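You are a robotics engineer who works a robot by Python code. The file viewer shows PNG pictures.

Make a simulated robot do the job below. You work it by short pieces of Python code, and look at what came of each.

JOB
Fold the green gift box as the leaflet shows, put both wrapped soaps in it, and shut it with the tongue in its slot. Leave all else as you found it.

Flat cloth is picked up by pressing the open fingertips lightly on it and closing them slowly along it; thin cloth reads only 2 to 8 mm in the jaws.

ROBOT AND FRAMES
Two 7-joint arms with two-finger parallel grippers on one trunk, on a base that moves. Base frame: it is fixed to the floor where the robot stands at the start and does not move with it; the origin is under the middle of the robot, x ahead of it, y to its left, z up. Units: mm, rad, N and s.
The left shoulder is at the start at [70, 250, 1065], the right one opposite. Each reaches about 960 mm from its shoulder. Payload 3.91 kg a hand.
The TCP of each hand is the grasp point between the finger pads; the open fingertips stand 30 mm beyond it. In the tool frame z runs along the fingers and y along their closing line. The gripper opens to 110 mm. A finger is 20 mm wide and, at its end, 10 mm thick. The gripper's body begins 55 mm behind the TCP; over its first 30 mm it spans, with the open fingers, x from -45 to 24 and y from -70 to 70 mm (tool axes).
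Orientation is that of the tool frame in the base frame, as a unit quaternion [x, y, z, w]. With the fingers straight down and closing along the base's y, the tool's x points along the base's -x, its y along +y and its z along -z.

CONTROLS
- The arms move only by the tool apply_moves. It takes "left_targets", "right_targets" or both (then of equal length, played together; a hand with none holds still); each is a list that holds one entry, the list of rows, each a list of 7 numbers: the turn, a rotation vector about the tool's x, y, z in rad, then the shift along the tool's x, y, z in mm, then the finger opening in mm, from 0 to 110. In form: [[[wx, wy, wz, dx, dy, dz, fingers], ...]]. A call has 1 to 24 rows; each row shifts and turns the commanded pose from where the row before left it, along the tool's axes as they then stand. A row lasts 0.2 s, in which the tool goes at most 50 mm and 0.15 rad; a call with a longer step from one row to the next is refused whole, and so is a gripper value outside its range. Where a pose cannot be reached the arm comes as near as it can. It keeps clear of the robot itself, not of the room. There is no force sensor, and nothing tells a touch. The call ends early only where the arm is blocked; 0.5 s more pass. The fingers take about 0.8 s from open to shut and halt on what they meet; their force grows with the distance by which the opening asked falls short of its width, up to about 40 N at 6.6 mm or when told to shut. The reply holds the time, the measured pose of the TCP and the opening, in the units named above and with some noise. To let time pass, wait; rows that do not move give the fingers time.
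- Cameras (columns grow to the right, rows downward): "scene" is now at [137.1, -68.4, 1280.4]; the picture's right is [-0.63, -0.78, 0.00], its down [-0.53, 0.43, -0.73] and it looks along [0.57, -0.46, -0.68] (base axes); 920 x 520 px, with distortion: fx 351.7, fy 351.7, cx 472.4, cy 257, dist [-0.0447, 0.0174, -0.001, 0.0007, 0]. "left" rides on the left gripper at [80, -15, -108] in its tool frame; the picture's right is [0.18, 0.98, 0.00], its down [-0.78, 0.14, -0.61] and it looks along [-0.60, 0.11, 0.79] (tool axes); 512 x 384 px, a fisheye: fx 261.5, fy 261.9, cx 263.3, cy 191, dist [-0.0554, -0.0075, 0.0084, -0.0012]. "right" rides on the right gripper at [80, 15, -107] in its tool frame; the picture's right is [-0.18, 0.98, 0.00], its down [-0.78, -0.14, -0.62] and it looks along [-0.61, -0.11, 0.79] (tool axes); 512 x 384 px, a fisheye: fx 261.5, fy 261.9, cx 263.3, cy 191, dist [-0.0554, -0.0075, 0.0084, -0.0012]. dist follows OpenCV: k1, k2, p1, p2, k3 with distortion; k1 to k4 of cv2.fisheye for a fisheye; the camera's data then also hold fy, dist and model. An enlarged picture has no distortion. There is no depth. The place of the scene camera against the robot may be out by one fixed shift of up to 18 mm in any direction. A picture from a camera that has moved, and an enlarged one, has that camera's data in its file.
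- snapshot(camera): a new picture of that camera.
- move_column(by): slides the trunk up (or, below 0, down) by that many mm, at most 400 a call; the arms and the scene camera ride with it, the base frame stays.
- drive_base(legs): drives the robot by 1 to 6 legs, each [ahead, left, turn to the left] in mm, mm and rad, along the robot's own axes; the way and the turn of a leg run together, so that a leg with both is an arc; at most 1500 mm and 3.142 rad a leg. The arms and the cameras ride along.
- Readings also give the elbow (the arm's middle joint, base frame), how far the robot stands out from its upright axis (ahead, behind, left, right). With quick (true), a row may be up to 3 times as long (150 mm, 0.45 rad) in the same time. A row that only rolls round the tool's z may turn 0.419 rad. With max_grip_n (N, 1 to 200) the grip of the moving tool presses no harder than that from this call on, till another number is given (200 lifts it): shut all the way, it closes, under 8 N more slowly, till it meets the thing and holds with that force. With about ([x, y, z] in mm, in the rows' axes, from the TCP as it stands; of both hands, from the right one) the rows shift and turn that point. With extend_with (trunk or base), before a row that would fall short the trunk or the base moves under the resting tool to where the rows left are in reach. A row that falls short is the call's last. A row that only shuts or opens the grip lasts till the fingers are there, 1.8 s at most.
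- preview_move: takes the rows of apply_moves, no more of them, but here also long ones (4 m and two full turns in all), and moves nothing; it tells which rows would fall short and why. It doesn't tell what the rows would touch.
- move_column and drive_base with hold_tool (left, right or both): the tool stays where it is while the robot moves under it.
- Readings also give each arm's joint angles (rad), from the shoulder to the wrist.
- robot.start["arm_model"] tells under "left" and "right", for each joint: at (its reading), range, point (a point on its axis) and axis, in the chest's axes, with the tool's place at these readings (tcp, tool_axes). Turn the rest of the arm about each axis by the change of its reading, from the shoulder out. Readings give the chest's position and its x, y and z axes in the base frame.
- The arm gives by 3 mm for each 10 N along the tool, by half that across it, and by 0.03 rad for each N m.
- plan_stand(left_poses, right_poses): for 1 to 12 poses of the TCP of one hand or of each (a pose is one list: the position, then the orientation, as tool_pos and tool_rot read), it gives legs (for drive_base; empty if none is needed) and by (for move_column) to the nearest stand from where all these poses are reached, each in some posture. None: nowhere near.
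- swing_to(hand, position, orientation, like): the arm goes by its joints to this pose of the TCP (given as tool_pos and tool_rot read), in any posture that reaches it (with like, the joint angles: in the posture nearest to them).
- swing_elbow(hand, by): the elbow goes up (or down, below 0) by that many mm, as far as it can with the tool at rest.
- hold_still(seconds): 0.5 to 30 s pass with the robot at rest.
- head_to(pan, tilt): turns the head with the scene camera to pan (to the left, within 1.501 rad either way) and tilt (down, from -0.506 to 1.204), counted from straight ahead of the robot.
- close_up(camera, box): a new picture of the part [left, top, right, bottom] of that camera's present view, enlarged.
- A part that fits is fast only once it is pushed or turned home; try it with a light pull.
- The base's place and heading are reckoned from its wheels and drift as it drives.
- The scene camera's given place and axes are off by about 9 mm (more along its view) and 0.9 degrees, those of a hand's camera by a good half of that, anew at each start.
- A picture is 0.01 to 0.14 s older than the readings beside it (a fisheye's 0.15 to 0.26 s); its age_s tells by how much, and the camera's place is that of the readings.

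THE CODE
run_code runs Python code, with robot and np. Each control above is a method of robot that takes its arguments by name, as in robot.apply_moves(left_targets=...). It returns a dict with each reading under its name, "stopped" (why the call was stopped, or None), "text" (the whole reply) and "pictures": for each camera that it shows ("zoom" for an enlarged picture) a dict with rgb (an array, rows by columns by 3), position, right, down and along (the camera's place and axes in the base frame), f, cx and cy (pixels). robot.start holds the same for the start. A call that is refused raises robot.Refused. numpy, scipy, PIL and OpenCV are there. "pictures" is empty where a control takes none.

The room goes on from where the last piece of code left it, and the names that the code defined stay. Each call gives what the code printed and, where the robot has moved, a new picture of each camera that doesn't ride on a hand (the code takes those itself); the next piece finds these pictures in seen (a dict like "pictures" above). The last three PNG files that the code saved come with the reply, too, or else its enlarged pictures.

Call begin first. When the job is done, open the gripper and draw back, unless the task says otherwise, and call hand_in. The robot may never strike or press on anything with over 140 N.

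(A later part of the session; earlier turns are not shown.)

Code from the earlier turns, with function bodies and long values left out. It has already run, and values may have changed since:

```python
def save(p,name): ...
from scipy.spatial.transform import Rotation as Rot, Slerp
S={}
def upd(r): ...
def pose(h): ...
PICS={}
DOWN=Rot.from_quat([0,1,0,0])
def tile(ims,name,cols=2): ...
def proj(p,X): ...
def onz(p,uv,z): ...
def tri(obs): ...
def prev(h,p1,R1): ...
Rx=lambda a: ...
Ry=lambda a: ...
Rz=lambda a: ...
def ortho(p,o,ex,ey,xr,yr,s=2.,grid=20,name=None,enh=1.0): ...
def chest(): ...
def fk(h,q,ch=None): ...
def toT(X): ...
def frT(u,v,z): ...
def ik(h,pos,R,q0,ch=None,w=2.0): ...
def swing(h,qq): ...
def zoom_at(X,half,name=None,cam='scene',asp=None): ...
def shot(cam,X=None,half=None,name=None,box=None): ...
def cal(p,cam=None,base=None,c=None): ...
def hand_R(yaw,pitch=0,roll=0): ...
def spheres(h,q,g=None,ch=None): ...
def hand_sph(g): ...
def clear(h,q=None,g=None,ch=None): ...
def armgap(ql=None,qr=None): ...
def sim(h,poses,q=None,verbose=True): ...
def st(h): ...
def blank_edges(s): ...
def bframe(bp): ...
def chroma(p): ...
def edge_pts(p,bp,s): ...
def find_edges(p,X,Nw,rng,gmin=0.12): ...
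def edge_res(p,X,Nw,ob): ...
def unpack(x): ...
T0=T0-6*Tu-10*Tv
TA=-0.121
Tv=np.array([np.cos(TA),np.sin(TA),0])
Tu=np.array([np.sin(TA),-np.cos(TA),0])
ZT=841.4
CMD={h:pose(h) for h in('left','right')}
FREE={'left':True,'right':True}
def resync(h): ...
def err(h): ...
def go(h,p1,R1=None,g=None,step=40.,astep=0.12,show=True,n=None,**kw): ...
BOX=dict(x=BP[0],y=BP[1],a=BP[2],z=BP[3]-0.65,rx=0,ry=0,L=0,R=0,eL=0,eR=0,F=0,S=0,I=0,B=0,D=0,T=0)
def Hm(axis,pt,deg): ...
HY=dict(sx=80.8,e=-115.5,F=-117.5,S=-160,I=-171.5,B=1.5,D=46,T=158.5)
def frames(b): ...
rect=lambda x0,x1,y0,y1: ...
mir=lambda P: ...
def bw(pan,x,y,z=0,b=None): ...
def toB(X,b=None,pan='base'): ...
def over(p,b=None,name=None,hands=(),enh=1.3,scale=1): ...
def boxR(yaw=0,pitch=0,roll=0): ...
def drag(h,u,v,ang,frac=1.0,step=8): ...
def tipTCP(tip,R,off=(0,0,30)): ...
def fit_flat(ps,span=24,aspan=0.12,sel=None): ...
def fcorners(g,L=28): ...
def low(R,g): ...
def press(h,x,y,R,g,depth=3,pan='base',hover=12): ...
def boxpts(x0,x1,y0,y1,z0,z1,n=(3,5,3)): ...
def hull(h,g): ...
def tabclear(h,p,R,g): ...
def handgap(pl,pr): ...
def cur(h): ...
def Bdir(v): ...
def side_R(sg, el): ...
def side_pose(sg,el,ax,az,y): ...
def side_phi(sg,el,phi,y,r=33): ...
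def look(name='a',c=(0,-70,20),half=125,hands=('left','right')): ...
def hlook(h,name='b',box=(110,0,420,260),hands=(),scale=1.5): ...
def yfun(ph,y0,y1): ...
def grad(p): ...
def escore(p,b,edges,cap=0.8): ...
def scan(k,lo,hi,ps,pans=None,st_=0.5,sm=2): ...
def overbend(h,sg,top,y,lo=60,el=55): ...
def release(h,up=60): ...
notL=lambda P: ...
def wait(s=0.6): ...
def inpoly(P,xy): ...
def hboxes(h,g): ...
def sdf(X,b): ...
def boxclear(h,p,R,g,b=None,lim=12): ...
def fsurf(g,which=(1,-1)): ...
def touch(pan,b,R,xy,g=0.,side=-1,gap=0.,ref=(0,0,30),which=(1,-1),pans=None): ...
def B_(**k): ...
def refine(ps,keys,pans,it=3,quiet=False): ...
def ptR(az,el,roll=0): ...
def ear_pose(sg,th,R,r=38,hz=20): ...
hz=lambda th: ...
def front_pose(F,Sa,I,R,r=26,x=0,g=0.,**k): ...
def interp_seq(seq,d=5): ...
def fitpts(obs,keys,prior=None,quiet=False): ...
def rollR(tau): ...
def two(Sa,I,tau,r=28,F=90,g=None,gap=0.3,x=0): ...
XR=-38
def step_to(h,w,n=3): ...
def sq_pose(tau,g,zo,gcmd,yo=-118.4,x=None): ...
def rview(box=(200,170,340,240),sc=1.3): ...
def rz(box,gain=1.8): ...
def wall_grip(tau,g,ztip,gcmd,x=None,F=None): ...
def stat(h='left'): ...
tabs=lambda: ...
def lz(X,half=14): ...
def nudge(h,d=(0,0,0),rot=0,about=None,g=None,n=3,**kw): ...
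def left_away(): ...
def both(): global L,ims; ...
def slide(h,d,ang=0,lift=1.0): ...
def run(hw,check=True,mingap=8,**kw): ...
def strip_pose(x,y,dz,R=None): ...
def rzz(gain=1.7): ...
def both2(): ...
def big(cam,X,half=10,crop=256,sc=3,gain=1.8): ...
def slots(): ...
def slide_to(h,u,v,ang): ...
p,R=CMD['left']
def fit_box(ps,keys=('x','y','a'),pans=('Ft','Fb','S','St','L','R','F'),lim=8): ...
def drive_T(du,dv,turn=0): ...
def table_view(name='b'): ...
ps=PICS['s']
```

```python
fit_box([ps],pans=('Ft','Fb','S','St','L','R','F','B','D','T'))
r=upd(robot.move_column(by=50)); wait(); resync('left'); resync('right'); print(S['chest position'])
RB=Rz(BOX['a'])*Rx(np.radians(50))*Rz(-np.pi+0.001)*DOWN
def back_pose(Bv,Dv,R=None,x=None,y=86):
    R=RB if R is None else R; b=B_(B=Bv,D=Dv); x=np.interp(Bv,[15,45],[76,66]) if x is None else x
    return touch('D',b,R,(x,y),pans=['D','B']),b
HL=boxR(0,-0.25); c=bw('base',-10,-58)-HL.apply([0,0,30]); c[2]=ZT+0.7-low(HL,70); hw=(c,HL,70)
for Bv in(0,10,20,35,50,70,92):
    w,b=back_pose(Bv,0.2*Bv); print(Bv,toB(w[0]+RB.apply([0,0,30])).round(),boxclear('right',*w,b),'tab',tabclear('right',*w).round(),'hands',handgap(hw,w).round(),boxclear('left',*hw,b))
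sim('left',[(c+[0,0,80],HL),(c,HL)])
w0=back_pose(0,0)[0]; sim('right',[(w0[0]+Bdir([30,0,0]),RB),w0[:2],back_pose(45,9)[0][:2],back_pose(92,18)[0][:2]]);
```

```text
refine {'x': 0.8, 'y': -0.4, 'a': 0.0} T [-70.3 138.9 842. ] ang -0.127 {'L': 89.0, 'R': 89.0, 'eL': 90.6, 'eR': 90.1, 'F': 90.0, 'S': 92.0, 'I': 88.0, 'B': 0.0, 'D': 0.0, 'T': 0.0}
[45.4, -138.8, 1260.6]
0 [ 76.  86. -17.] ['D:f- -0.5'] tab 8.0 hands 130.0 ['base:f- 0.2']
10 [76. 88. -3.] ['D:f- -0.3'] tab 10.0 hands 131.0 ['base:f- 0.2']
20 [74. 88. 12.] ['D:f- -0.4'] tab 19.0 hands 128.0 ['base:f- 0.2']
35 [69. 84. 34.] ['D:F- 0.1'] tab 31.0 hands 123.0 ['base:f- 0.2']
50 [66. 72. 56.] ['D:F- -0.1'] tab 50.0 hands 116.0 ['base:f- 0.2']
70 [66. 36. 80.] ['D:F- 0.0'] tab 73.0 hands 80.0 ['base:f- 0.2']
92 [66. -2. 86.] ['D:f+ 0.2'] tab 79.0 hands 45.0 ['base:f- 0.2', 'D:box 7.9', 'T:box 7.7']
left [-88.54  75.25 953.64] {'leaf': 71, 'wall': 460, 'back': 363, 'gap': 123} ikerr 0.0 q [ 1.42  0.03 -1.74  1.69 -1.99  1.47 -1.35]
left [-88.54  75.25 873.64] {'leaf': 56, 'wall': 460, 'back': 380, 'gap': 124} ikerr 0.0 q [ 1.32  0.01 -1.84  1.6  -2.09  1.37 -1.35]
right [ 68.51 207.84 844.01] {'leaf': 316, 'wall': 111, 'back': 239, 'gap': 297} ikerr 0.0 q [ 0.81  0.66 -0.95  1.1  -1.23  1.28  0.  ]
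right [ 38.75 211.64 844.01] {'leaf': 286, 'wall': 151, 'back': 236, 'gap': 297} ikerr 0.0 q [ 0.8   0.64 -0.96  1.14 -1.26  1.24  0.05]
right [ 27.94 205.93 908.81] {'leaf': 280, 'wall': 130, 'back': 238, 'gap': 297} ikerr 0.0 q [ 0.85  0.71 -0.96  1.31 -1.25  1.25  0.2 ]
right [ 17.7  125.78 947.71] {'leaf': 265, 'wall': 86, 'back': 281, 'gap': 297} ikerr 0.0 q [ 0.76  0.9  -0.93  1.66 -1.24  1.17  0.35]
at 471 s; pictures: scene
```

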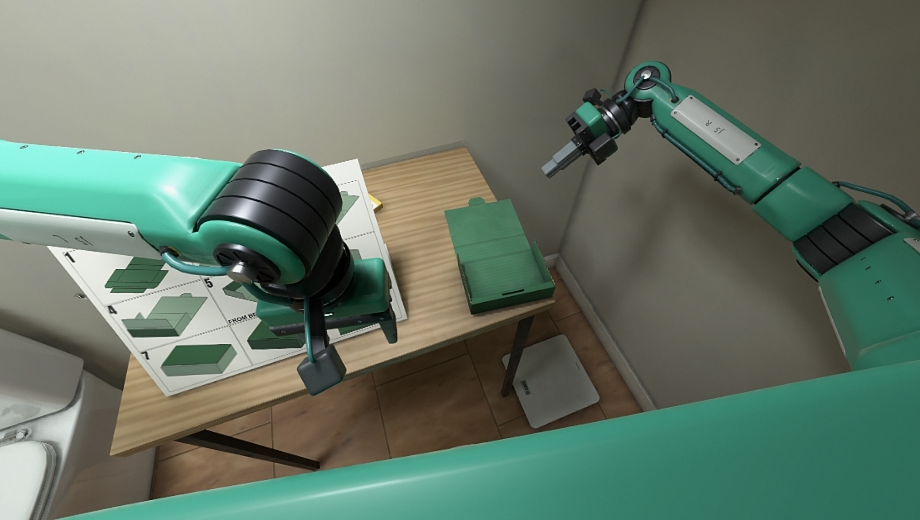

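```python
HL=boxR(0,-0.35)
r=upd(robot.swing_elbow(hand='left',by=40))
go('left',frT(-200,0,1040),HL,70,show=False)
c=bw('base',-10,-62)-HL.apply([0,0,30]); c[2]=ZT+0.7-low(HL,70)
go('left',c+[0,0,80],HL); st('left')
press('left',-10,-62,HL,70); st('left')
w0=back_pose(-3,0)[0]
go('right',w0[0]+Bdir([35,0,50]),RB,show=False); go('right',w0[0]+Bdir([28,0,0]),RB,step=20); go('right',w0[0],RB,step=8); FREE['right']=False
run({'right':[back_pose(Bv,0.2*Bv)[0] for Bv in np.arange(0,46,3)]}); wait(); stat('right'); stat('left')
BOX.update(B=45,D=9); look('a',c=(0,0,40),half=160); hlook('right');
```

```text
left T [-89.4  67.5 955.7] err [ 0.  -0.6  1.3] [ 1  1 -3] open 70.0 t 474.5 {'leaf': 99, 'part': 0, 'wall': 463, 'back': 374} gap 138
left q [1.515, -0.002, -1.857, 1.751, -2.025, 1.41, -1.222] elbowT [-437.  122. 1237.] tcpT [-89.4  67.5 955.7] {'leaf': 99, 'part': 0, 'wall': 463, 'back': 374} gap 138
left T [-90.   69.1 872.9] err [-0.6  0.6  2.2] [-1 -7  5] open 70.0 t 476.6 {'leaf': 71, 'part': 0, 'wall': 463, 'back': 383} gap 148
left q [1.4, -0.03, -1.962, 1.655, -2.143, 1.319, -1.197] elbowT [-425.  112. 1190.] tcpT [-90.   69.1 872.9] {'leaf': 71, 'part': 0, 'wall': 463, 'back': 383} gap 148
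right T [ 65.8 207.9 839.1] err [-0.5  0.7 -0. ] [0 1 0] open 0.0 t 479.7 {'leaf': 312, 'part': 2, 'wall': 144, 'back': 240} gap 144
right T [ 39.8 210.8 840.2] err [1.  0.2 1. ] [-3  1  1] open 0.0 t 480.9 {'leaf': 285, 'part': 2, 'wall': 150, 'back': 238} gap 133
open 0.0 err [ 0.4  0.4 -0.3] [-3.  1.  2.] t 485.1
open 69.9 err [-0.9  0.9  2.4] [-0. -3. 13.] t 485.1
at 485 s; pictures: scene, a.png, b.png
```

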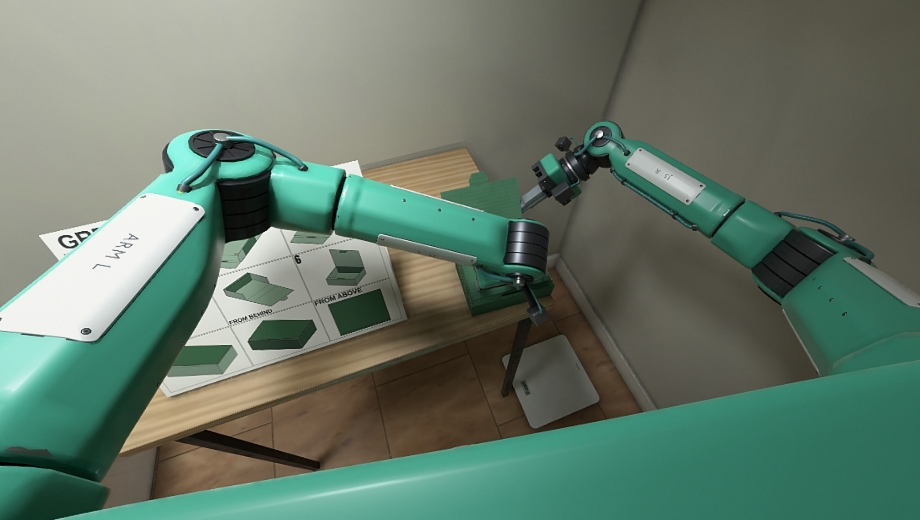

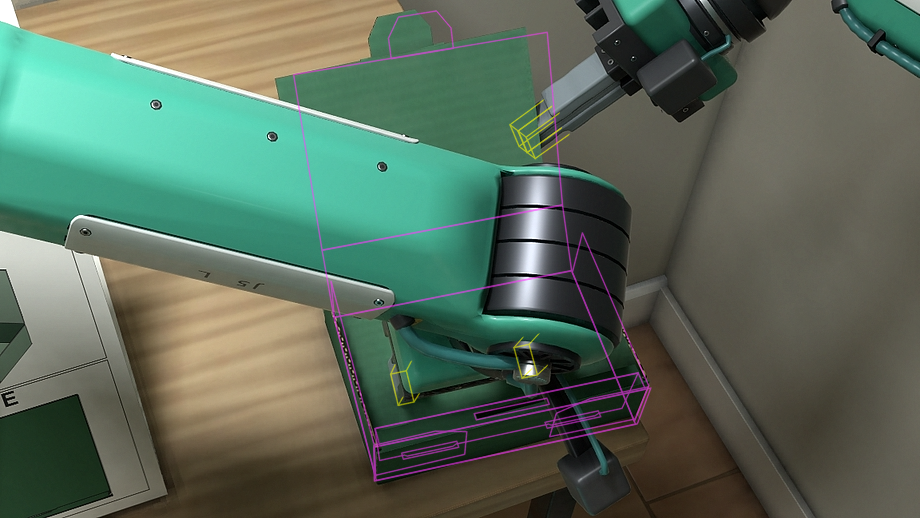

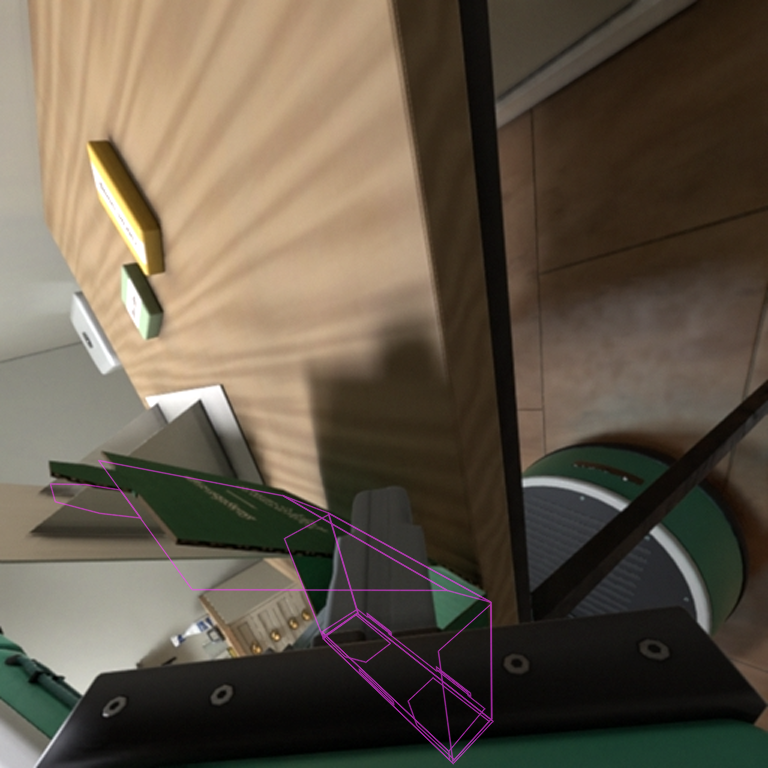

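```python
ps=PICS['s']; pr=PICS['right']; k=1/1.5
fitpts([(ps,'D',(-80.8,158.7),(275,79)),(ps,'D',(80.8,158.7),(526,29)),(ps,'F',(-82,-117.5),(376,484)),(ps,'F',(82,-160),(649,380)),(ps,'L',(-123,0),(324,312)),(pr,'D',(80.8,158.7),(176*k,541*k)),(pr,'D',(-80.8,158.7),(103*k,453*k))],['x','y','a','B','D'],prior=0.1)
print(BOX['a']-TA,toT(bw('base',0,0)),toB(CMD['right'][0]+RB.apply([0,0,30]),pan='D'),boxclear('right',*cur('right')),boxclear('left',*cur('left')))
over(ps,name='a');
```

```text
{'x': 530.5, 'y': -424.4, 'a': -0.188, 'B': 47.9, 'D': 1.4} res mm [ -0.4   3.2  -1.9   1.6   1.4   3.8   0.4   1.8  -0.3 -12.5   0.7  -0.4   0.8   1.3]
-0.06736878826463108 [-76.63 137.54 842.04] [ 76.79  86.52 -24.89] ['D:f- 4.6'] ['base:f+ -2.7']
at 485 s; pictures: a.png
```

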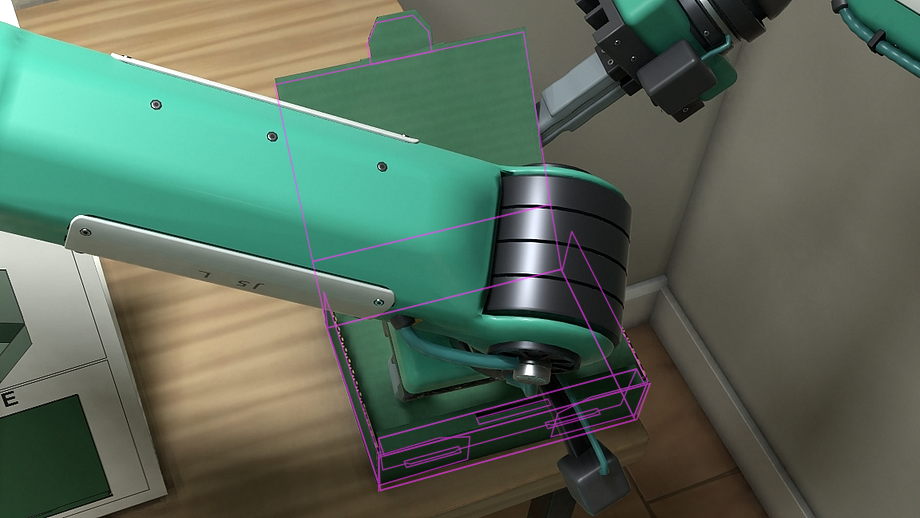

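```python
fitpts([(ps,'D',(-80.8,158.7),(275,79)),(ps,'D',(80.8,158.7),(526,29)),(ps,'F',(-82,-117.5),(376,484)),(ps,'F',(82,-160),(649,380)),(pr,'D',(80.8,158.7),(176*k,541*k)),(pr,'D',(-80.8,158.7),(103*k,453*k))],['x','y','a','B','D'],prior=0.1)
tipD=toB(CMD['right'][0]+RB.apply([0,0,30]),pan='D'); print(BOX['a']-TA,tipD,boxclear('right',*cur('right')))
go('left',CMD['left'][0]-[0,0,2.5])
B0,D0=BOX['B'],BOX['D']; RB=Rz(BOX['a'])*Rx(np.radians(50))*Rz(-np.pi+0.001)*DOWN
W=[back_pose(Bv,np.interp(Bv,[B0,91],[D0,10]),x=np.interp(Bv,[B0,80],[tipD[0],71]),y=tipD[1]) for Bv in np.linspace(B0+2,91,15)]
print(np.linalg.norm(W[0][0][0]-CMD['right'][0]),boxclear('left',*cur('left'),W[-1][1]))
run({'right':[w for w,b in W]}); wait(); stat('right'); stat('left')
BOX.update(B=90,D=10); look('a',c=(0,0,60),half=160); hlook('right'); hlook('left','c');
```

```text
{'x': 532.9, 'y': -425.9, 'a': -0.196, 'B': 44.3, 'D': 7.2} res mm [ 0.9  0.8 -0.3  0.1  0.5  0.8 -0.4  0.1  0.  -0.  -1.5 -0.4]
-0.07542828197951804 [ 75.16  84.55 -22.07] ['D:f- 1.7']
left T [-90.3  69.3 872.6] err [-0.9  0.9  4.4] [ 0 -3 13] open 69.9 t 485.6 {'leaf': 73, 'part': 0, 'wall': 464, 'back': 385} gap 129
5.0386459631141705 ['base:f+ -4.0', 'S:F- 11.9', 'I:F- 11.9']
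open 0.0 err [-0.1  0.7  0.7] [-1. -3. -5.] t 489.5
open 69.9 err [-0.5  0.8  4.4] [-2. -3.  9.] t 489.5
at 490 s; pictures: scene, a.png, b.png, c.png
```

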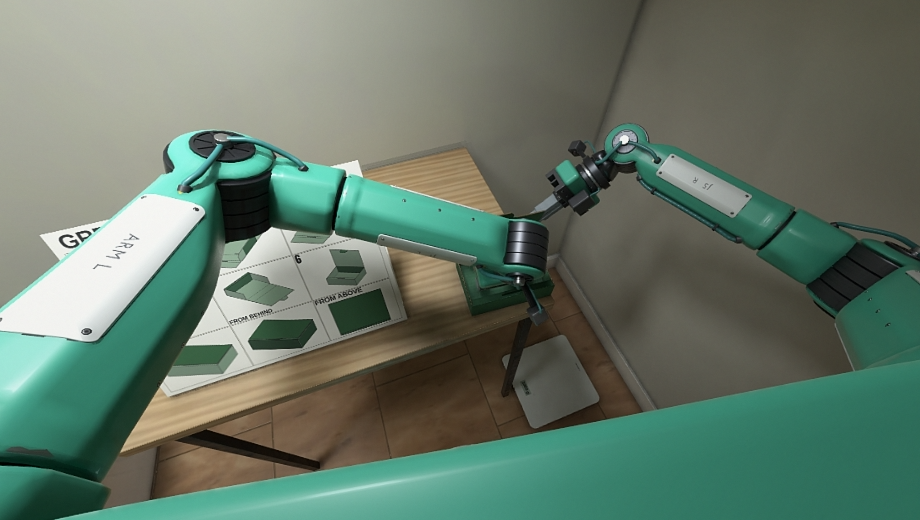

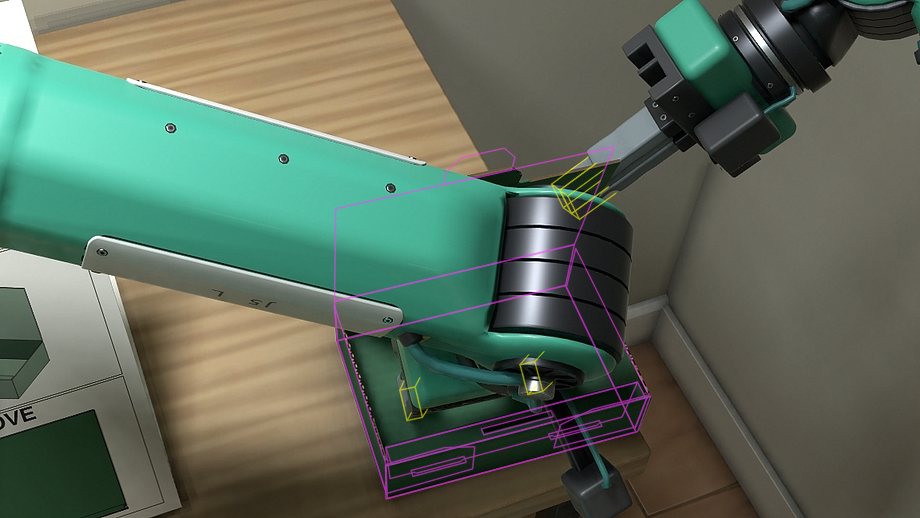

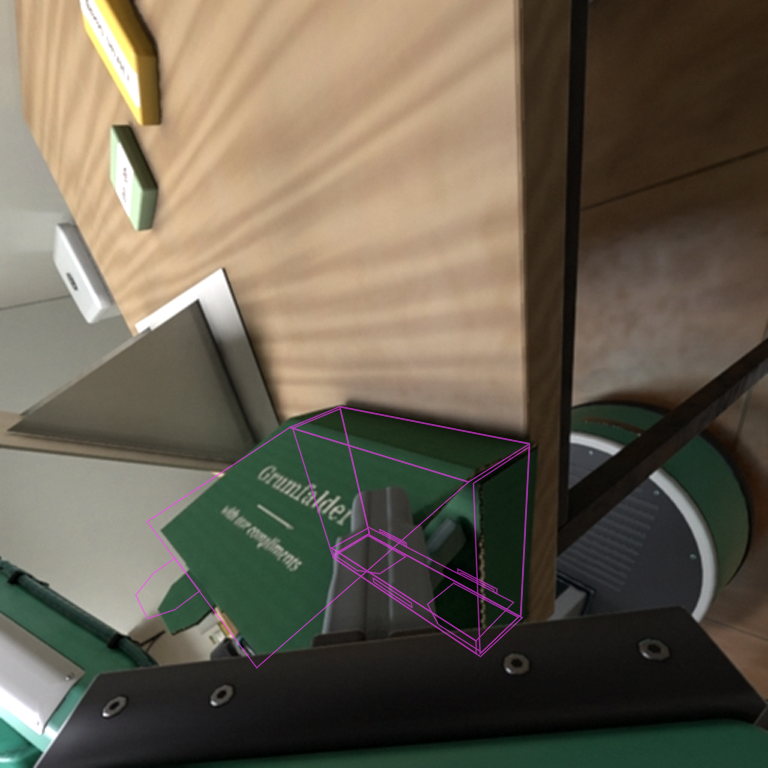

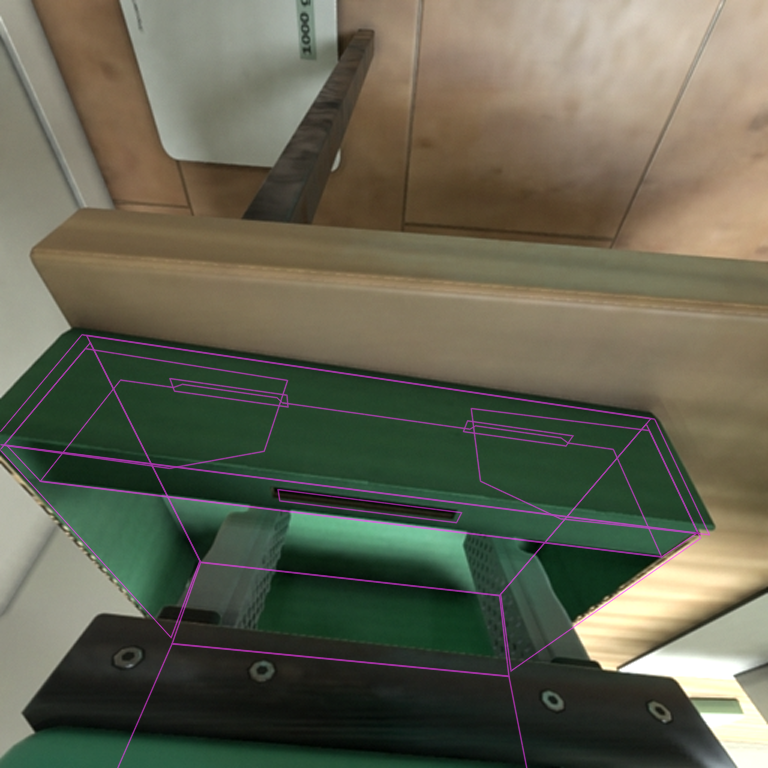

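```python
BOX.update(B=84,D=22)
def bwall_pose(Bv,Dv,x=66,y=33): b=B_(B=Bv,D=Dv); return touch('B',b,RB,(x,y),pans=['B','D']),b
run({'right':[back_pose(Bv,Dv,x=71,y=tipD[1])[0] for Bv,Dv in((84,10),(76,10),(68,8),(58,6),(50,4))]}); wait()
hlook('right',None); pr=PICS['right']; save(pr,'b.png')
W=[bwall_pose(Bv,6) for Bv in np.arange(46,93,4)]+[bwall_pose(92,6)]
for w,b in W[::4]: print(toB(w[0]+RB.apply([0,0,30])).round(),boxclear('right',*w,b),tabclear('right',*w).round(),handgap(cur('left'),w).round())
go('right',*W[0][0],step=12)
run({'right':[w for w,b in W]}); wait(3); stat('right'); stat('left')
BOX.update(B=90,D=8); hlook('right','a');
```

```text
[66. 45.  2.] ['B:F- 1.0', 'D:F- -0.1'] -1.0 93.0
[66. 38. 16.] ['B:F- 4.6', 'D:F- 0.8'] 9.0 89.0
[66. 26. 27.] ['B:f- 4.1', 'D:F- 1.6'] 20.0 81.0
[66. 11. 32.] ['R:f+ 0.6', 'B:f+ 0.0', 'D:f- 0.7'] 25.0 69.0
right T [ 17.3 179.7 865.8] err [0.7 1.4 2.7] [ 3 -4 -3] open 0.0 t 493.4 {'leaf': 262, 'part': 2, 'wall': 134, 'back': 265} gap 93
open 0.0 err [0.2 0.3 0. ] [-1. -3. -5.] t 499.5
open 69.9 err [-0.1  0.6  4.4] [-5. -2.  4.] t 499.5
at 499 s; pictures: scene, b.png, a.png
```

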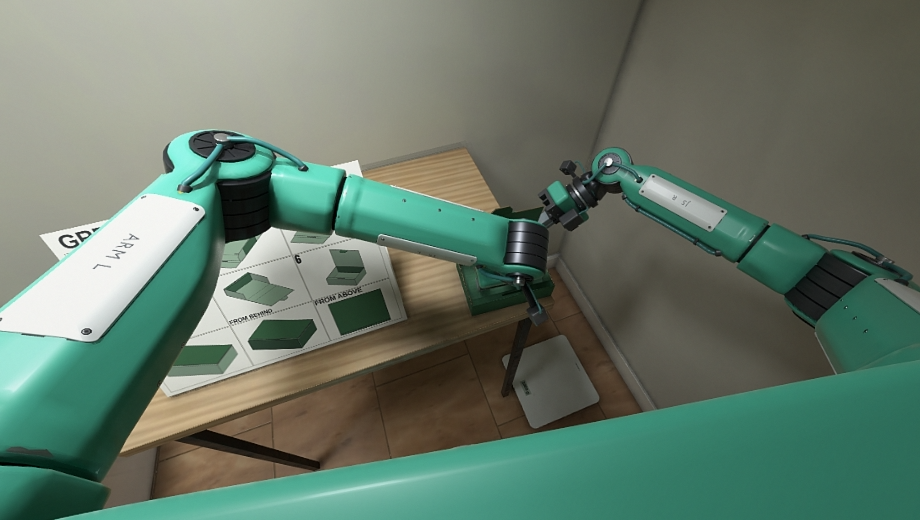

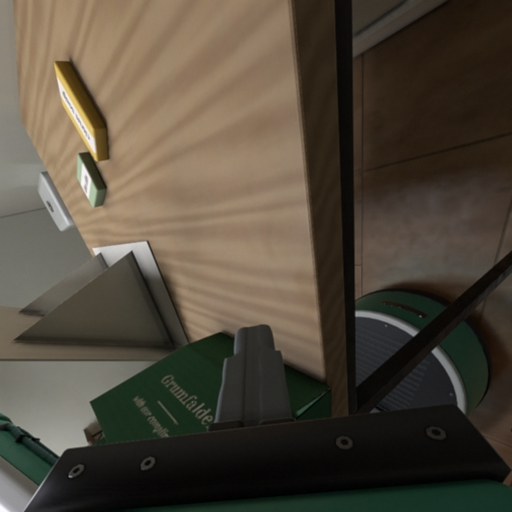

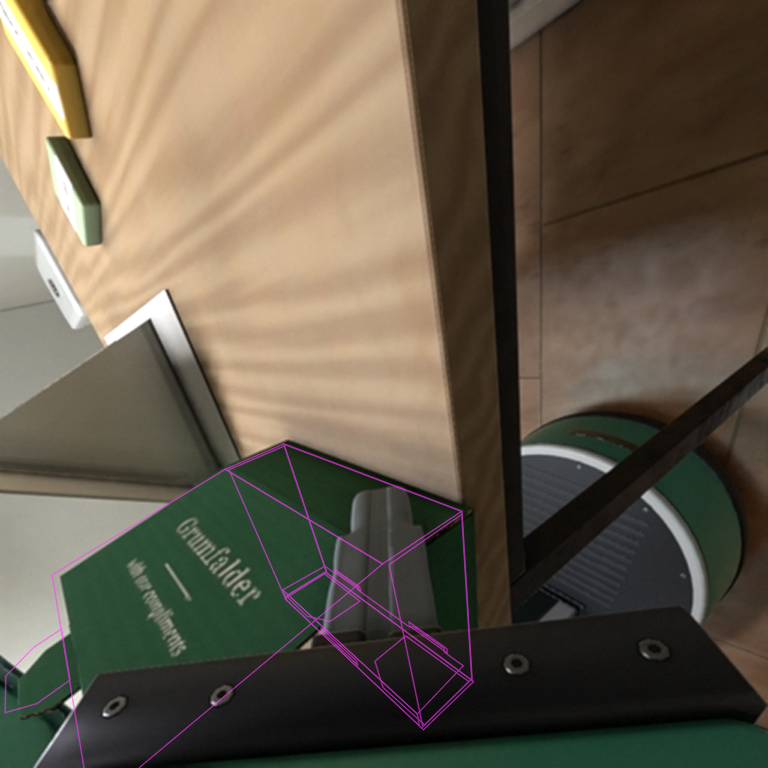

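```python
_run1=run
def run(hw,check=True,tab=2.0,**kw):
    if check and tab is not None:
        for h,W in hw.items():
            t0=tabclear(h,*cur(h))
            for i,w in enumerate(W):
                if w[0][2]<ZT+170:
                    d=tabclear(h,*w)
                    if d<min(tab,t0-0.3): raise RuntimeError(f'table {h} {d:.1f} at row {i}')
    return _run1(hw,check=check,**kw)
def press(h,x,y,R,g,depth=3,pan='base',hover=12):
    if not FREE[h]:
        go(h,CMD[h][0]+[0,0,hover+3],show=False); FREE[h]=True
    c=bw(pan,x,y)-R.apply([0,0,30]); c[2]=ZT+0.7-low(R,g)
    go(h,c+[0,0,hover],R,g,show=False); go(h,c+[0,0,3],show=False); FREE[h]=False
    go(h,c-[0,0,depth],step=4,tab=None)
p,R=CMD['right']
go('right',p+Bdir([0,45,0]),step=7,show=False); FREE['right']=True
go('right',p+Bdir([60,50,25]),step=20)
go('left',CMD['left'][0]+[0,0,10],step=4,show=False); FREE['left']=True
go('left',CMD['left'][0]+Bdir([0,-10,55]),step=20,show=False)
go('left',frT(-300,-70,1040),Rz(TA-0.2)*DOWN); wait()
look(None,c=(0,0,60),half=150); hlook('right',None); ps=PICS['s']; pr=PICS['right']
BOX.update(B=65,D=12); fit_box([ps]); over(ps,name='a'); over(pr,name='b',scale=1.5);
```

```text
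right T [ 78.4 189.6 919.1] err [ 0.6 -0.3  0.8] [ 3 -1 -4] open 0.0 t 502.5 {'leaf': 330, 'part': 2, 'wall': 113, 'back': 255} gap 145
left T [-300.4  -70.  1038.3] err [-0.4 -0.  -1.5] [-5 -1  3] open 70.0 t 506.7 {'leaf': 123, 'part': 0, 'wall': 671, 'back': 368} gap 265
refine {'x': -1.043, 'y': -2.375, 'a': -0.015} T [-72.9 139.3 842. ] ang -0.09 {'L': 89.0, 'R': 89.0, 'eL': 90.6, 'eR': 90.1, 'F': 90.0, 'S': 92.0, 'I': 88.0, 'B': 65.0, 'D': 12.0, 'T': 0.0}
at 507 s; pictures: scene, a.png, b.png
```

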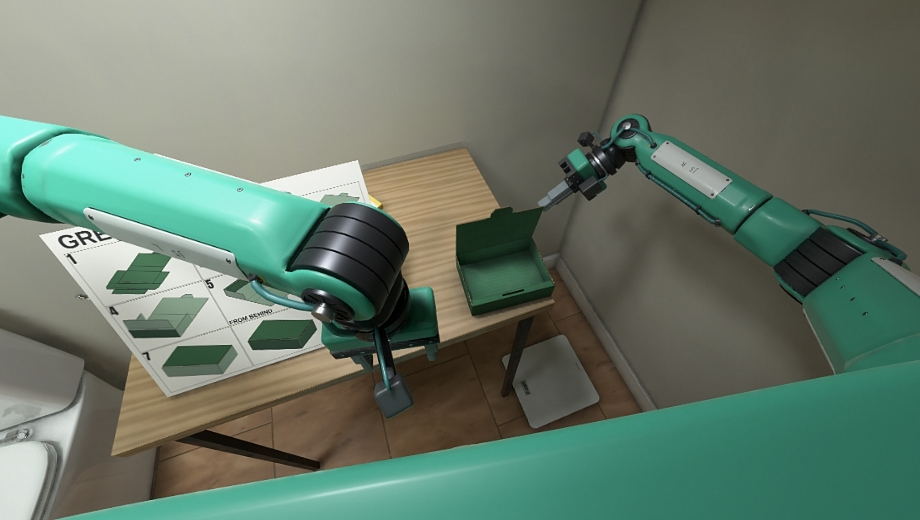

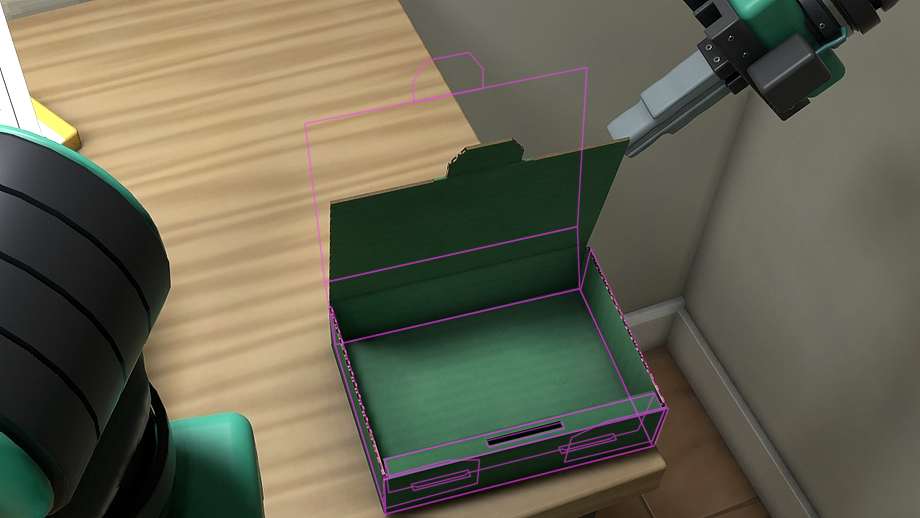

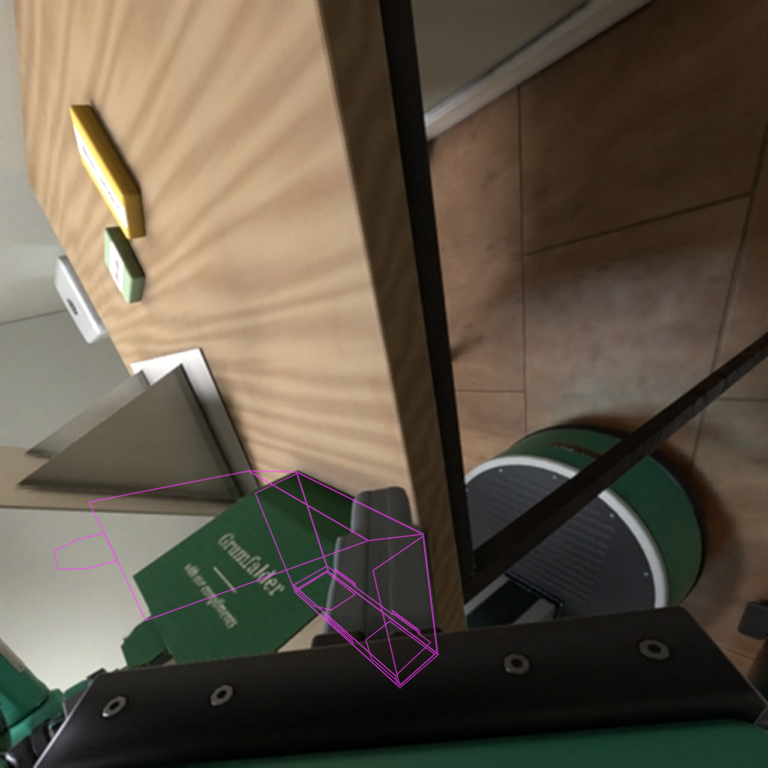

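```python
BOX.update(B=89,D=12)
fitpts([(ps,'D',(-80.8,158.7),(331,202)),(ps,'D',(80.8,158.7),(629,139)),(ps,'D',(80.8,46),(588,246)),(ps,'T',(12,182.5),(514,140)),(ps,'T',(-12,182.5),(467,148)),(pr,'D',(-80.8,158.7),(133*k,575*k))],['B','D','T'])
def pinchR(b,tilt=45):
    M=frames(b)['D'][:3,:3]; ex_,ey_,ez_=M.T; t=np.radians(tilt)
    z=-ex_*np.sin(t)-ey_*np.cos(t); x=ex_*np.cos(t)-ey_*np.sin(t); return Rot.from_matrix(np.stack([x,np.cross(z,x),z],1))
def pinch_pose(b,g,back=0):
    R=pinchR(b); return bw('D',57,139,b=b)-R.apply([0,0,30+back]),R,g
w=pinch_pose(BOX,30); print(boxclear('right',*w))
Rm=Rz(BOX['a'])*Rx(np.radians(45))*Rz(-np.pi*1.25)*DOWN
wb=pinch_pose(BOX,30,55)
q=sim('right',[(CMD['right'][0]+[0,0,110],CMD['right'][1]),(wb[0]+Bdir([10,30,0]),Rm),wb[:2],w[:2]])
RT=Rz(BOX['a'])*Rx(np.radians(-12))*DOWN
def tongue_pose(T,b0=None):
    b=dict(b0 or BOX); b['T']=T; psi=b['B']+b['D']+T
    yref=np.interp(psi,[150,200],[10,-10])   # front corner first, rear corner at the end
    return touch('T',b,RT,(0,HY['T']+17),ref=(yref,0,30)),b
for T in(0,30,60,90,110,135):
    t,b=tongue_pose(T); print(T,toB(t[0]+RT.apply([0,0,30])).round(),boxclear('left',*t,b),handgap(t,(w[0],w[1],0)).round())
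sim('left',[(tongue_pose(0)[0][0]+[0,0,50],RT),tongue_pose(0)[0][:2],tongue_pose(135)[0][:2]]);
```

```text
{'B': 90.0, 'D': 9.6, 'T': -0.3} res mm [ 0.9  0.2  1.1  0.4  0.5 -0.7 -0.3 -0.4  0.3  0.4 -1.7  0.5]
[]
right [  77.86  189.92 1028.32] {'leaf': 326, 'wall': 96, 'back': 252, 'gap': 265} ikerr 0.0 q [ 0.97  0.83 -0.9   1.4  -1.16  1.44  0.27]
right [  54.17  133.7  1037.48] {'leaf': 305, 'wall': 66, 'back': 266, 'gap': 265} ikerr 0.0 q [ 0.98  0.97 -0.99  1.67 -1.18  1.32  1.21]
right [  41.5   104.72 1037.48] {'leaf': 299, 'wall': 48, 'back': 365, 'gap': 265} ikerr 0.0 q [ 0.95  1.09 -1.04  1.85 -1.2   1.11  1.93]
right [  3.36 114.72 999.14] {'leaf': 257, 'wall': 62, 'back': 390, 'gap': 265} ikerr 0.0 q [ 0.92  1.   -1.09  1.84 -1.3   1.03  1.98]
0 [ -0.  -9. 172.] ['T:f+ 0.3'] 50.0
30 [ -0. -17. 170.] ['D:f+ 11.4', 'T:f+ 0.9'] 48.0
60 [ -0. -26. 165.] ['D:f+ 6.7', 'T:f+ 0.9'] 47.0
90 [ -0. -41. 156.] ['T:f+ 0.6'] 44.0
110 [ -0. -43. 149.] ['T:f+ 0.7'] 42.0
135 [ -0. -39. 143.] ['D:f+ 10.7', 'T:f+ 0.9'] 40.0
left [ -79.99  130.74 1093.72] {'leaf': 123, 'wall': 461, 'back': 361, 'gap': 132} ikerr 0.0 q [ 1.59  0.14 -1.56  1.56 -1.54  1.38 -1.61]
left [ -79.99  130.74 1043.72] {'leaf': 99, 'wall': 461, 'back': 364, 'gap': 114} ikerr 0.0 q [ 1.53  0.14 -1.61  1.56 -1.6   1.32 -1.61]
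left [ -82.65  101.37 1014.01] {'leaf': 88, 'wall': 464, 'back': 365, 'gap': 126} ikerr 0.0 q [ 1.49  0.14 -1.65  1.63 -1.66  1.28 -1.53]
at 507 s; pictures: none, as the robot has not moved
```

```python
go('right',CMD['right'][0]+[0,0,110],g=30,show=False)
go('right',wb[0]+Bdir([10,30,0]),Rm,show=False); go('right',*wb); st('right')
go('right',*pinch_pose(BOX,30),step=12); wait()
look('a',c=(20,-10,130),half=90); hlook('right',hands=['right']);
```

```text
right T [  41.7  105.  1037.7] err [0.2 0.3 0.2] [-2  2 -2] open 29.9 t 511.8 {'leaf': 297, 'part': 2, 'wall': 47, 'back': 402} gap 265
right q [0.955, 1.087, -1.031, 1.868, -1.216, 1.105, 1.953] elbowT [ 324. -269. 1153.] tcpT [  41.7  105.  1037.7] {'leaf': 297, 'part': 2, 'wall': 47, 'back': 402} gap 265
right T [  5.  114.2 999.1] err [ 1.4 -0.5 -0. ] [ 0  0 -1] open 29.9 t 513.2 {'leaf': 257, 'part': 2, 'wall': 60, 'back': 393} gap 265
at 514 s; pictures: scene, a.png, b.png
```

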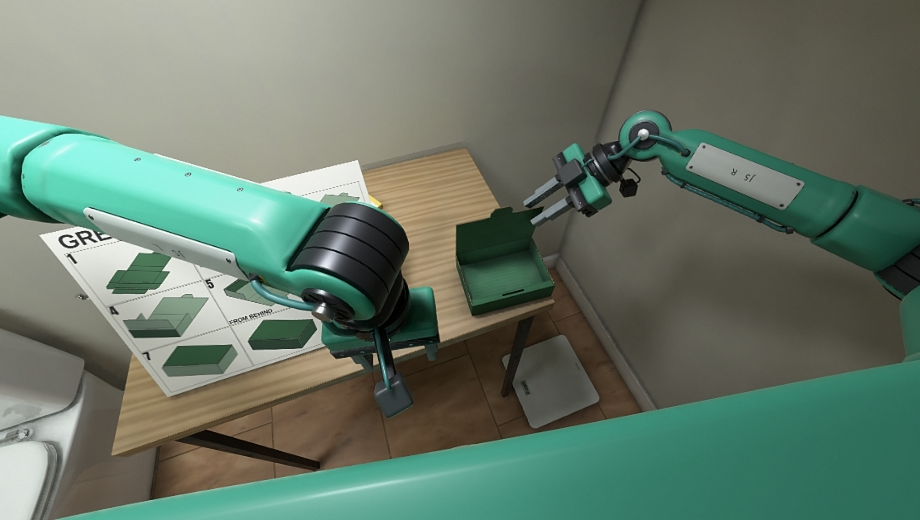

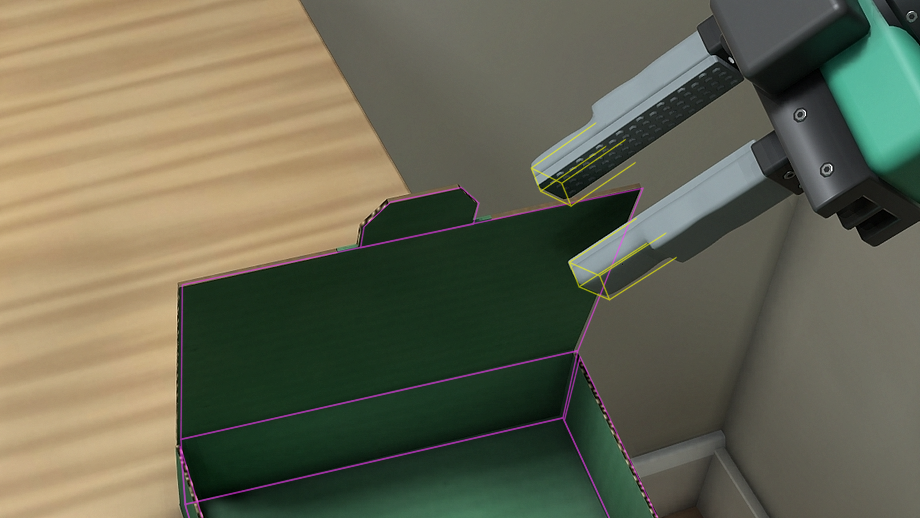

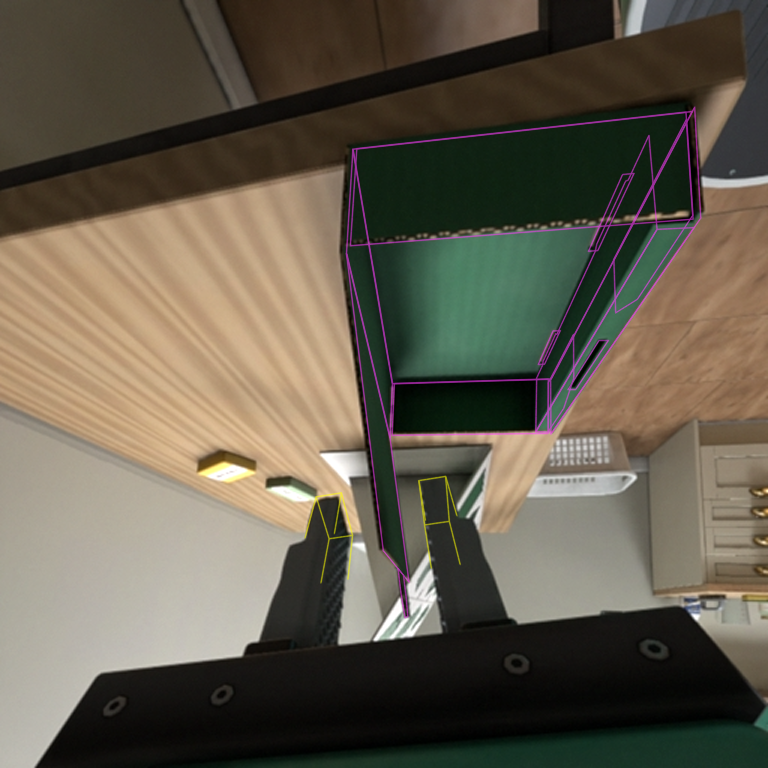

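```python
p,R=CMD['right']; run({'right':[(p,R,0.)]*2},max_grip_n=15); FREE['right']=False; wait(); stat('right')
t0=tongue_pose(0)[0]
go('left',frT(-200,20,1130),RT,0,show=False); go('left',t0[0]+Bdir([0,10,40]),RT); go('left',t0[0]+Bdir([0,8,0]),RT,step=15); st('left'); FREE['left']=False
run({'left':[tongue_pose(T)[0] for T in np.arange(0,91,7.5)]}); wait(); stat('left'); stat('right')
BOX['T']=90; i1=over(shot('left',bw('T',0,165),45),scale=1.2); i2=over(shot('right',bw('T',0,165),45),scale=1.2)
run({'left':[tongue_pose(T)[0] for T in np.r_[np.arange(95,133,5),134]]}); wait(); stat('left'); stat('right')
BOX['T']=134; i3=over(shot('left',bw('T',0,165),45),scale=1.2); i4=over(shot('right',bw('T',0,165),45),scale=1.2)
tile([i1,i2,i3,i4],'a')
```

```text
open 1.2 err [ 0.7  1.1 -0.3] [ 3.  1. -0.] t 516.8
left T [ -78.4  140.8 1082.2] err [ 0.6  0.1 -1.3] [5 1 0] open 0.1 t 520.4 {'leaf': 120, 'part': 0, 'wall': 465, 'back': 365} gap 73
left T [ -79.8  139.  1043.4] err [-0.5  0.3 -0.3] [3 0 3] open 0.1 t 521.8 {'leaf': 101, 'part': 1, 'wall': 466, 'back': 365} gap 46
left q [1.536, 0.143, -1.606, 1.555, -1.6, 1.321, -1.614] elbowT [-492.  135. 1247.] tcpT [ -79.8  139.  1043.4] {'leaf': 101, 'part': 1, 'wall': 466, 'back': 365} gap 46
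open 0.1 err [ 0.8 -1.6 -0.5] [ 4. -0.  2.] t 525.3
open 1.2 err [-0.2  0.1 -0.6] [4. 1. 3.] t 525.3
open 0.1 err [ 1. -1.  1.] [ 4. -0.  4.] t 528.2
open 1.2 err [-0.1  0.2 -0.6] [ 3. -1. -1.] t 528.2
at 528 s; pictures: scene, a.png
```

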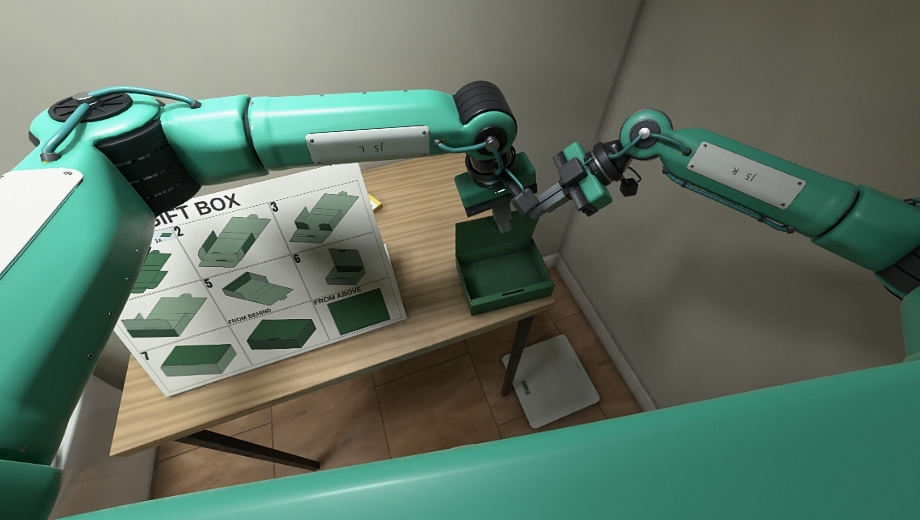

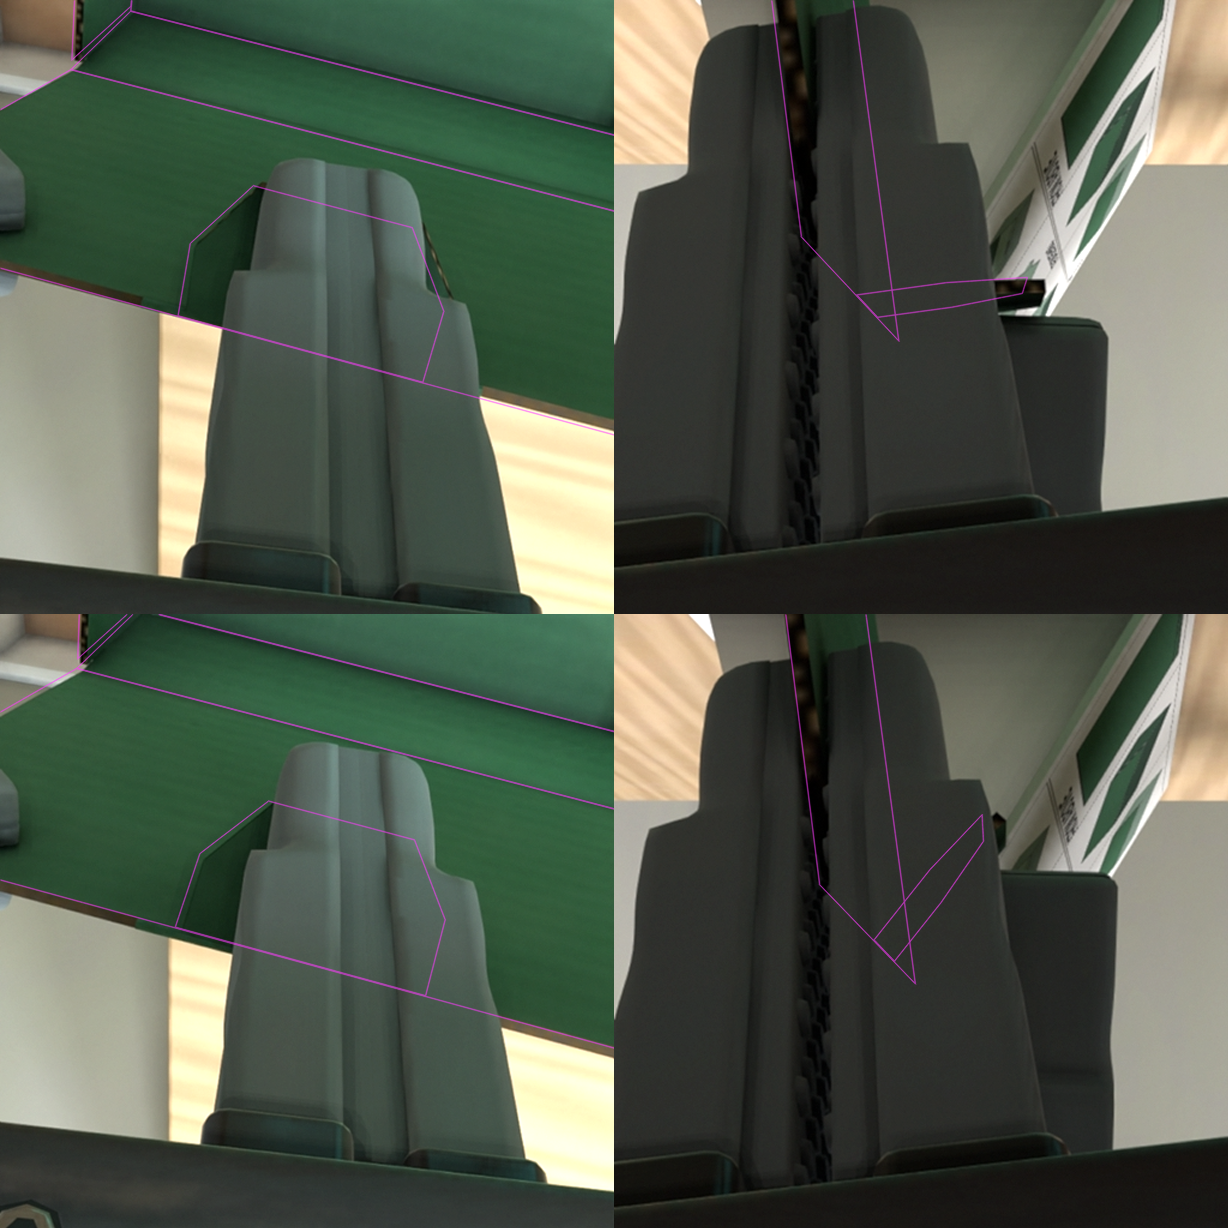

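```python
def tongue_back():
    run({'left':[tongue_pose(T)[0] for T in np.arange(125,59,-13)]}); FREE['left']=True
    go('left',CMD['left'][0]+Bdir([0,-10,25]),show=False); wait(1)
tongue_back()
BOX['T']=90; pr=shot('right',bw('T',0,165),45); pl=shot('left',bw('T',0,165),45); ps=shot('scene',bw('T',0,165),30)
tile([over(pl,scale=1.2),over(pr,scale=1.2)],'a'); over(ps,name='b');
```

```text
at 531 s; pictures: scene, a.png, b.png
```

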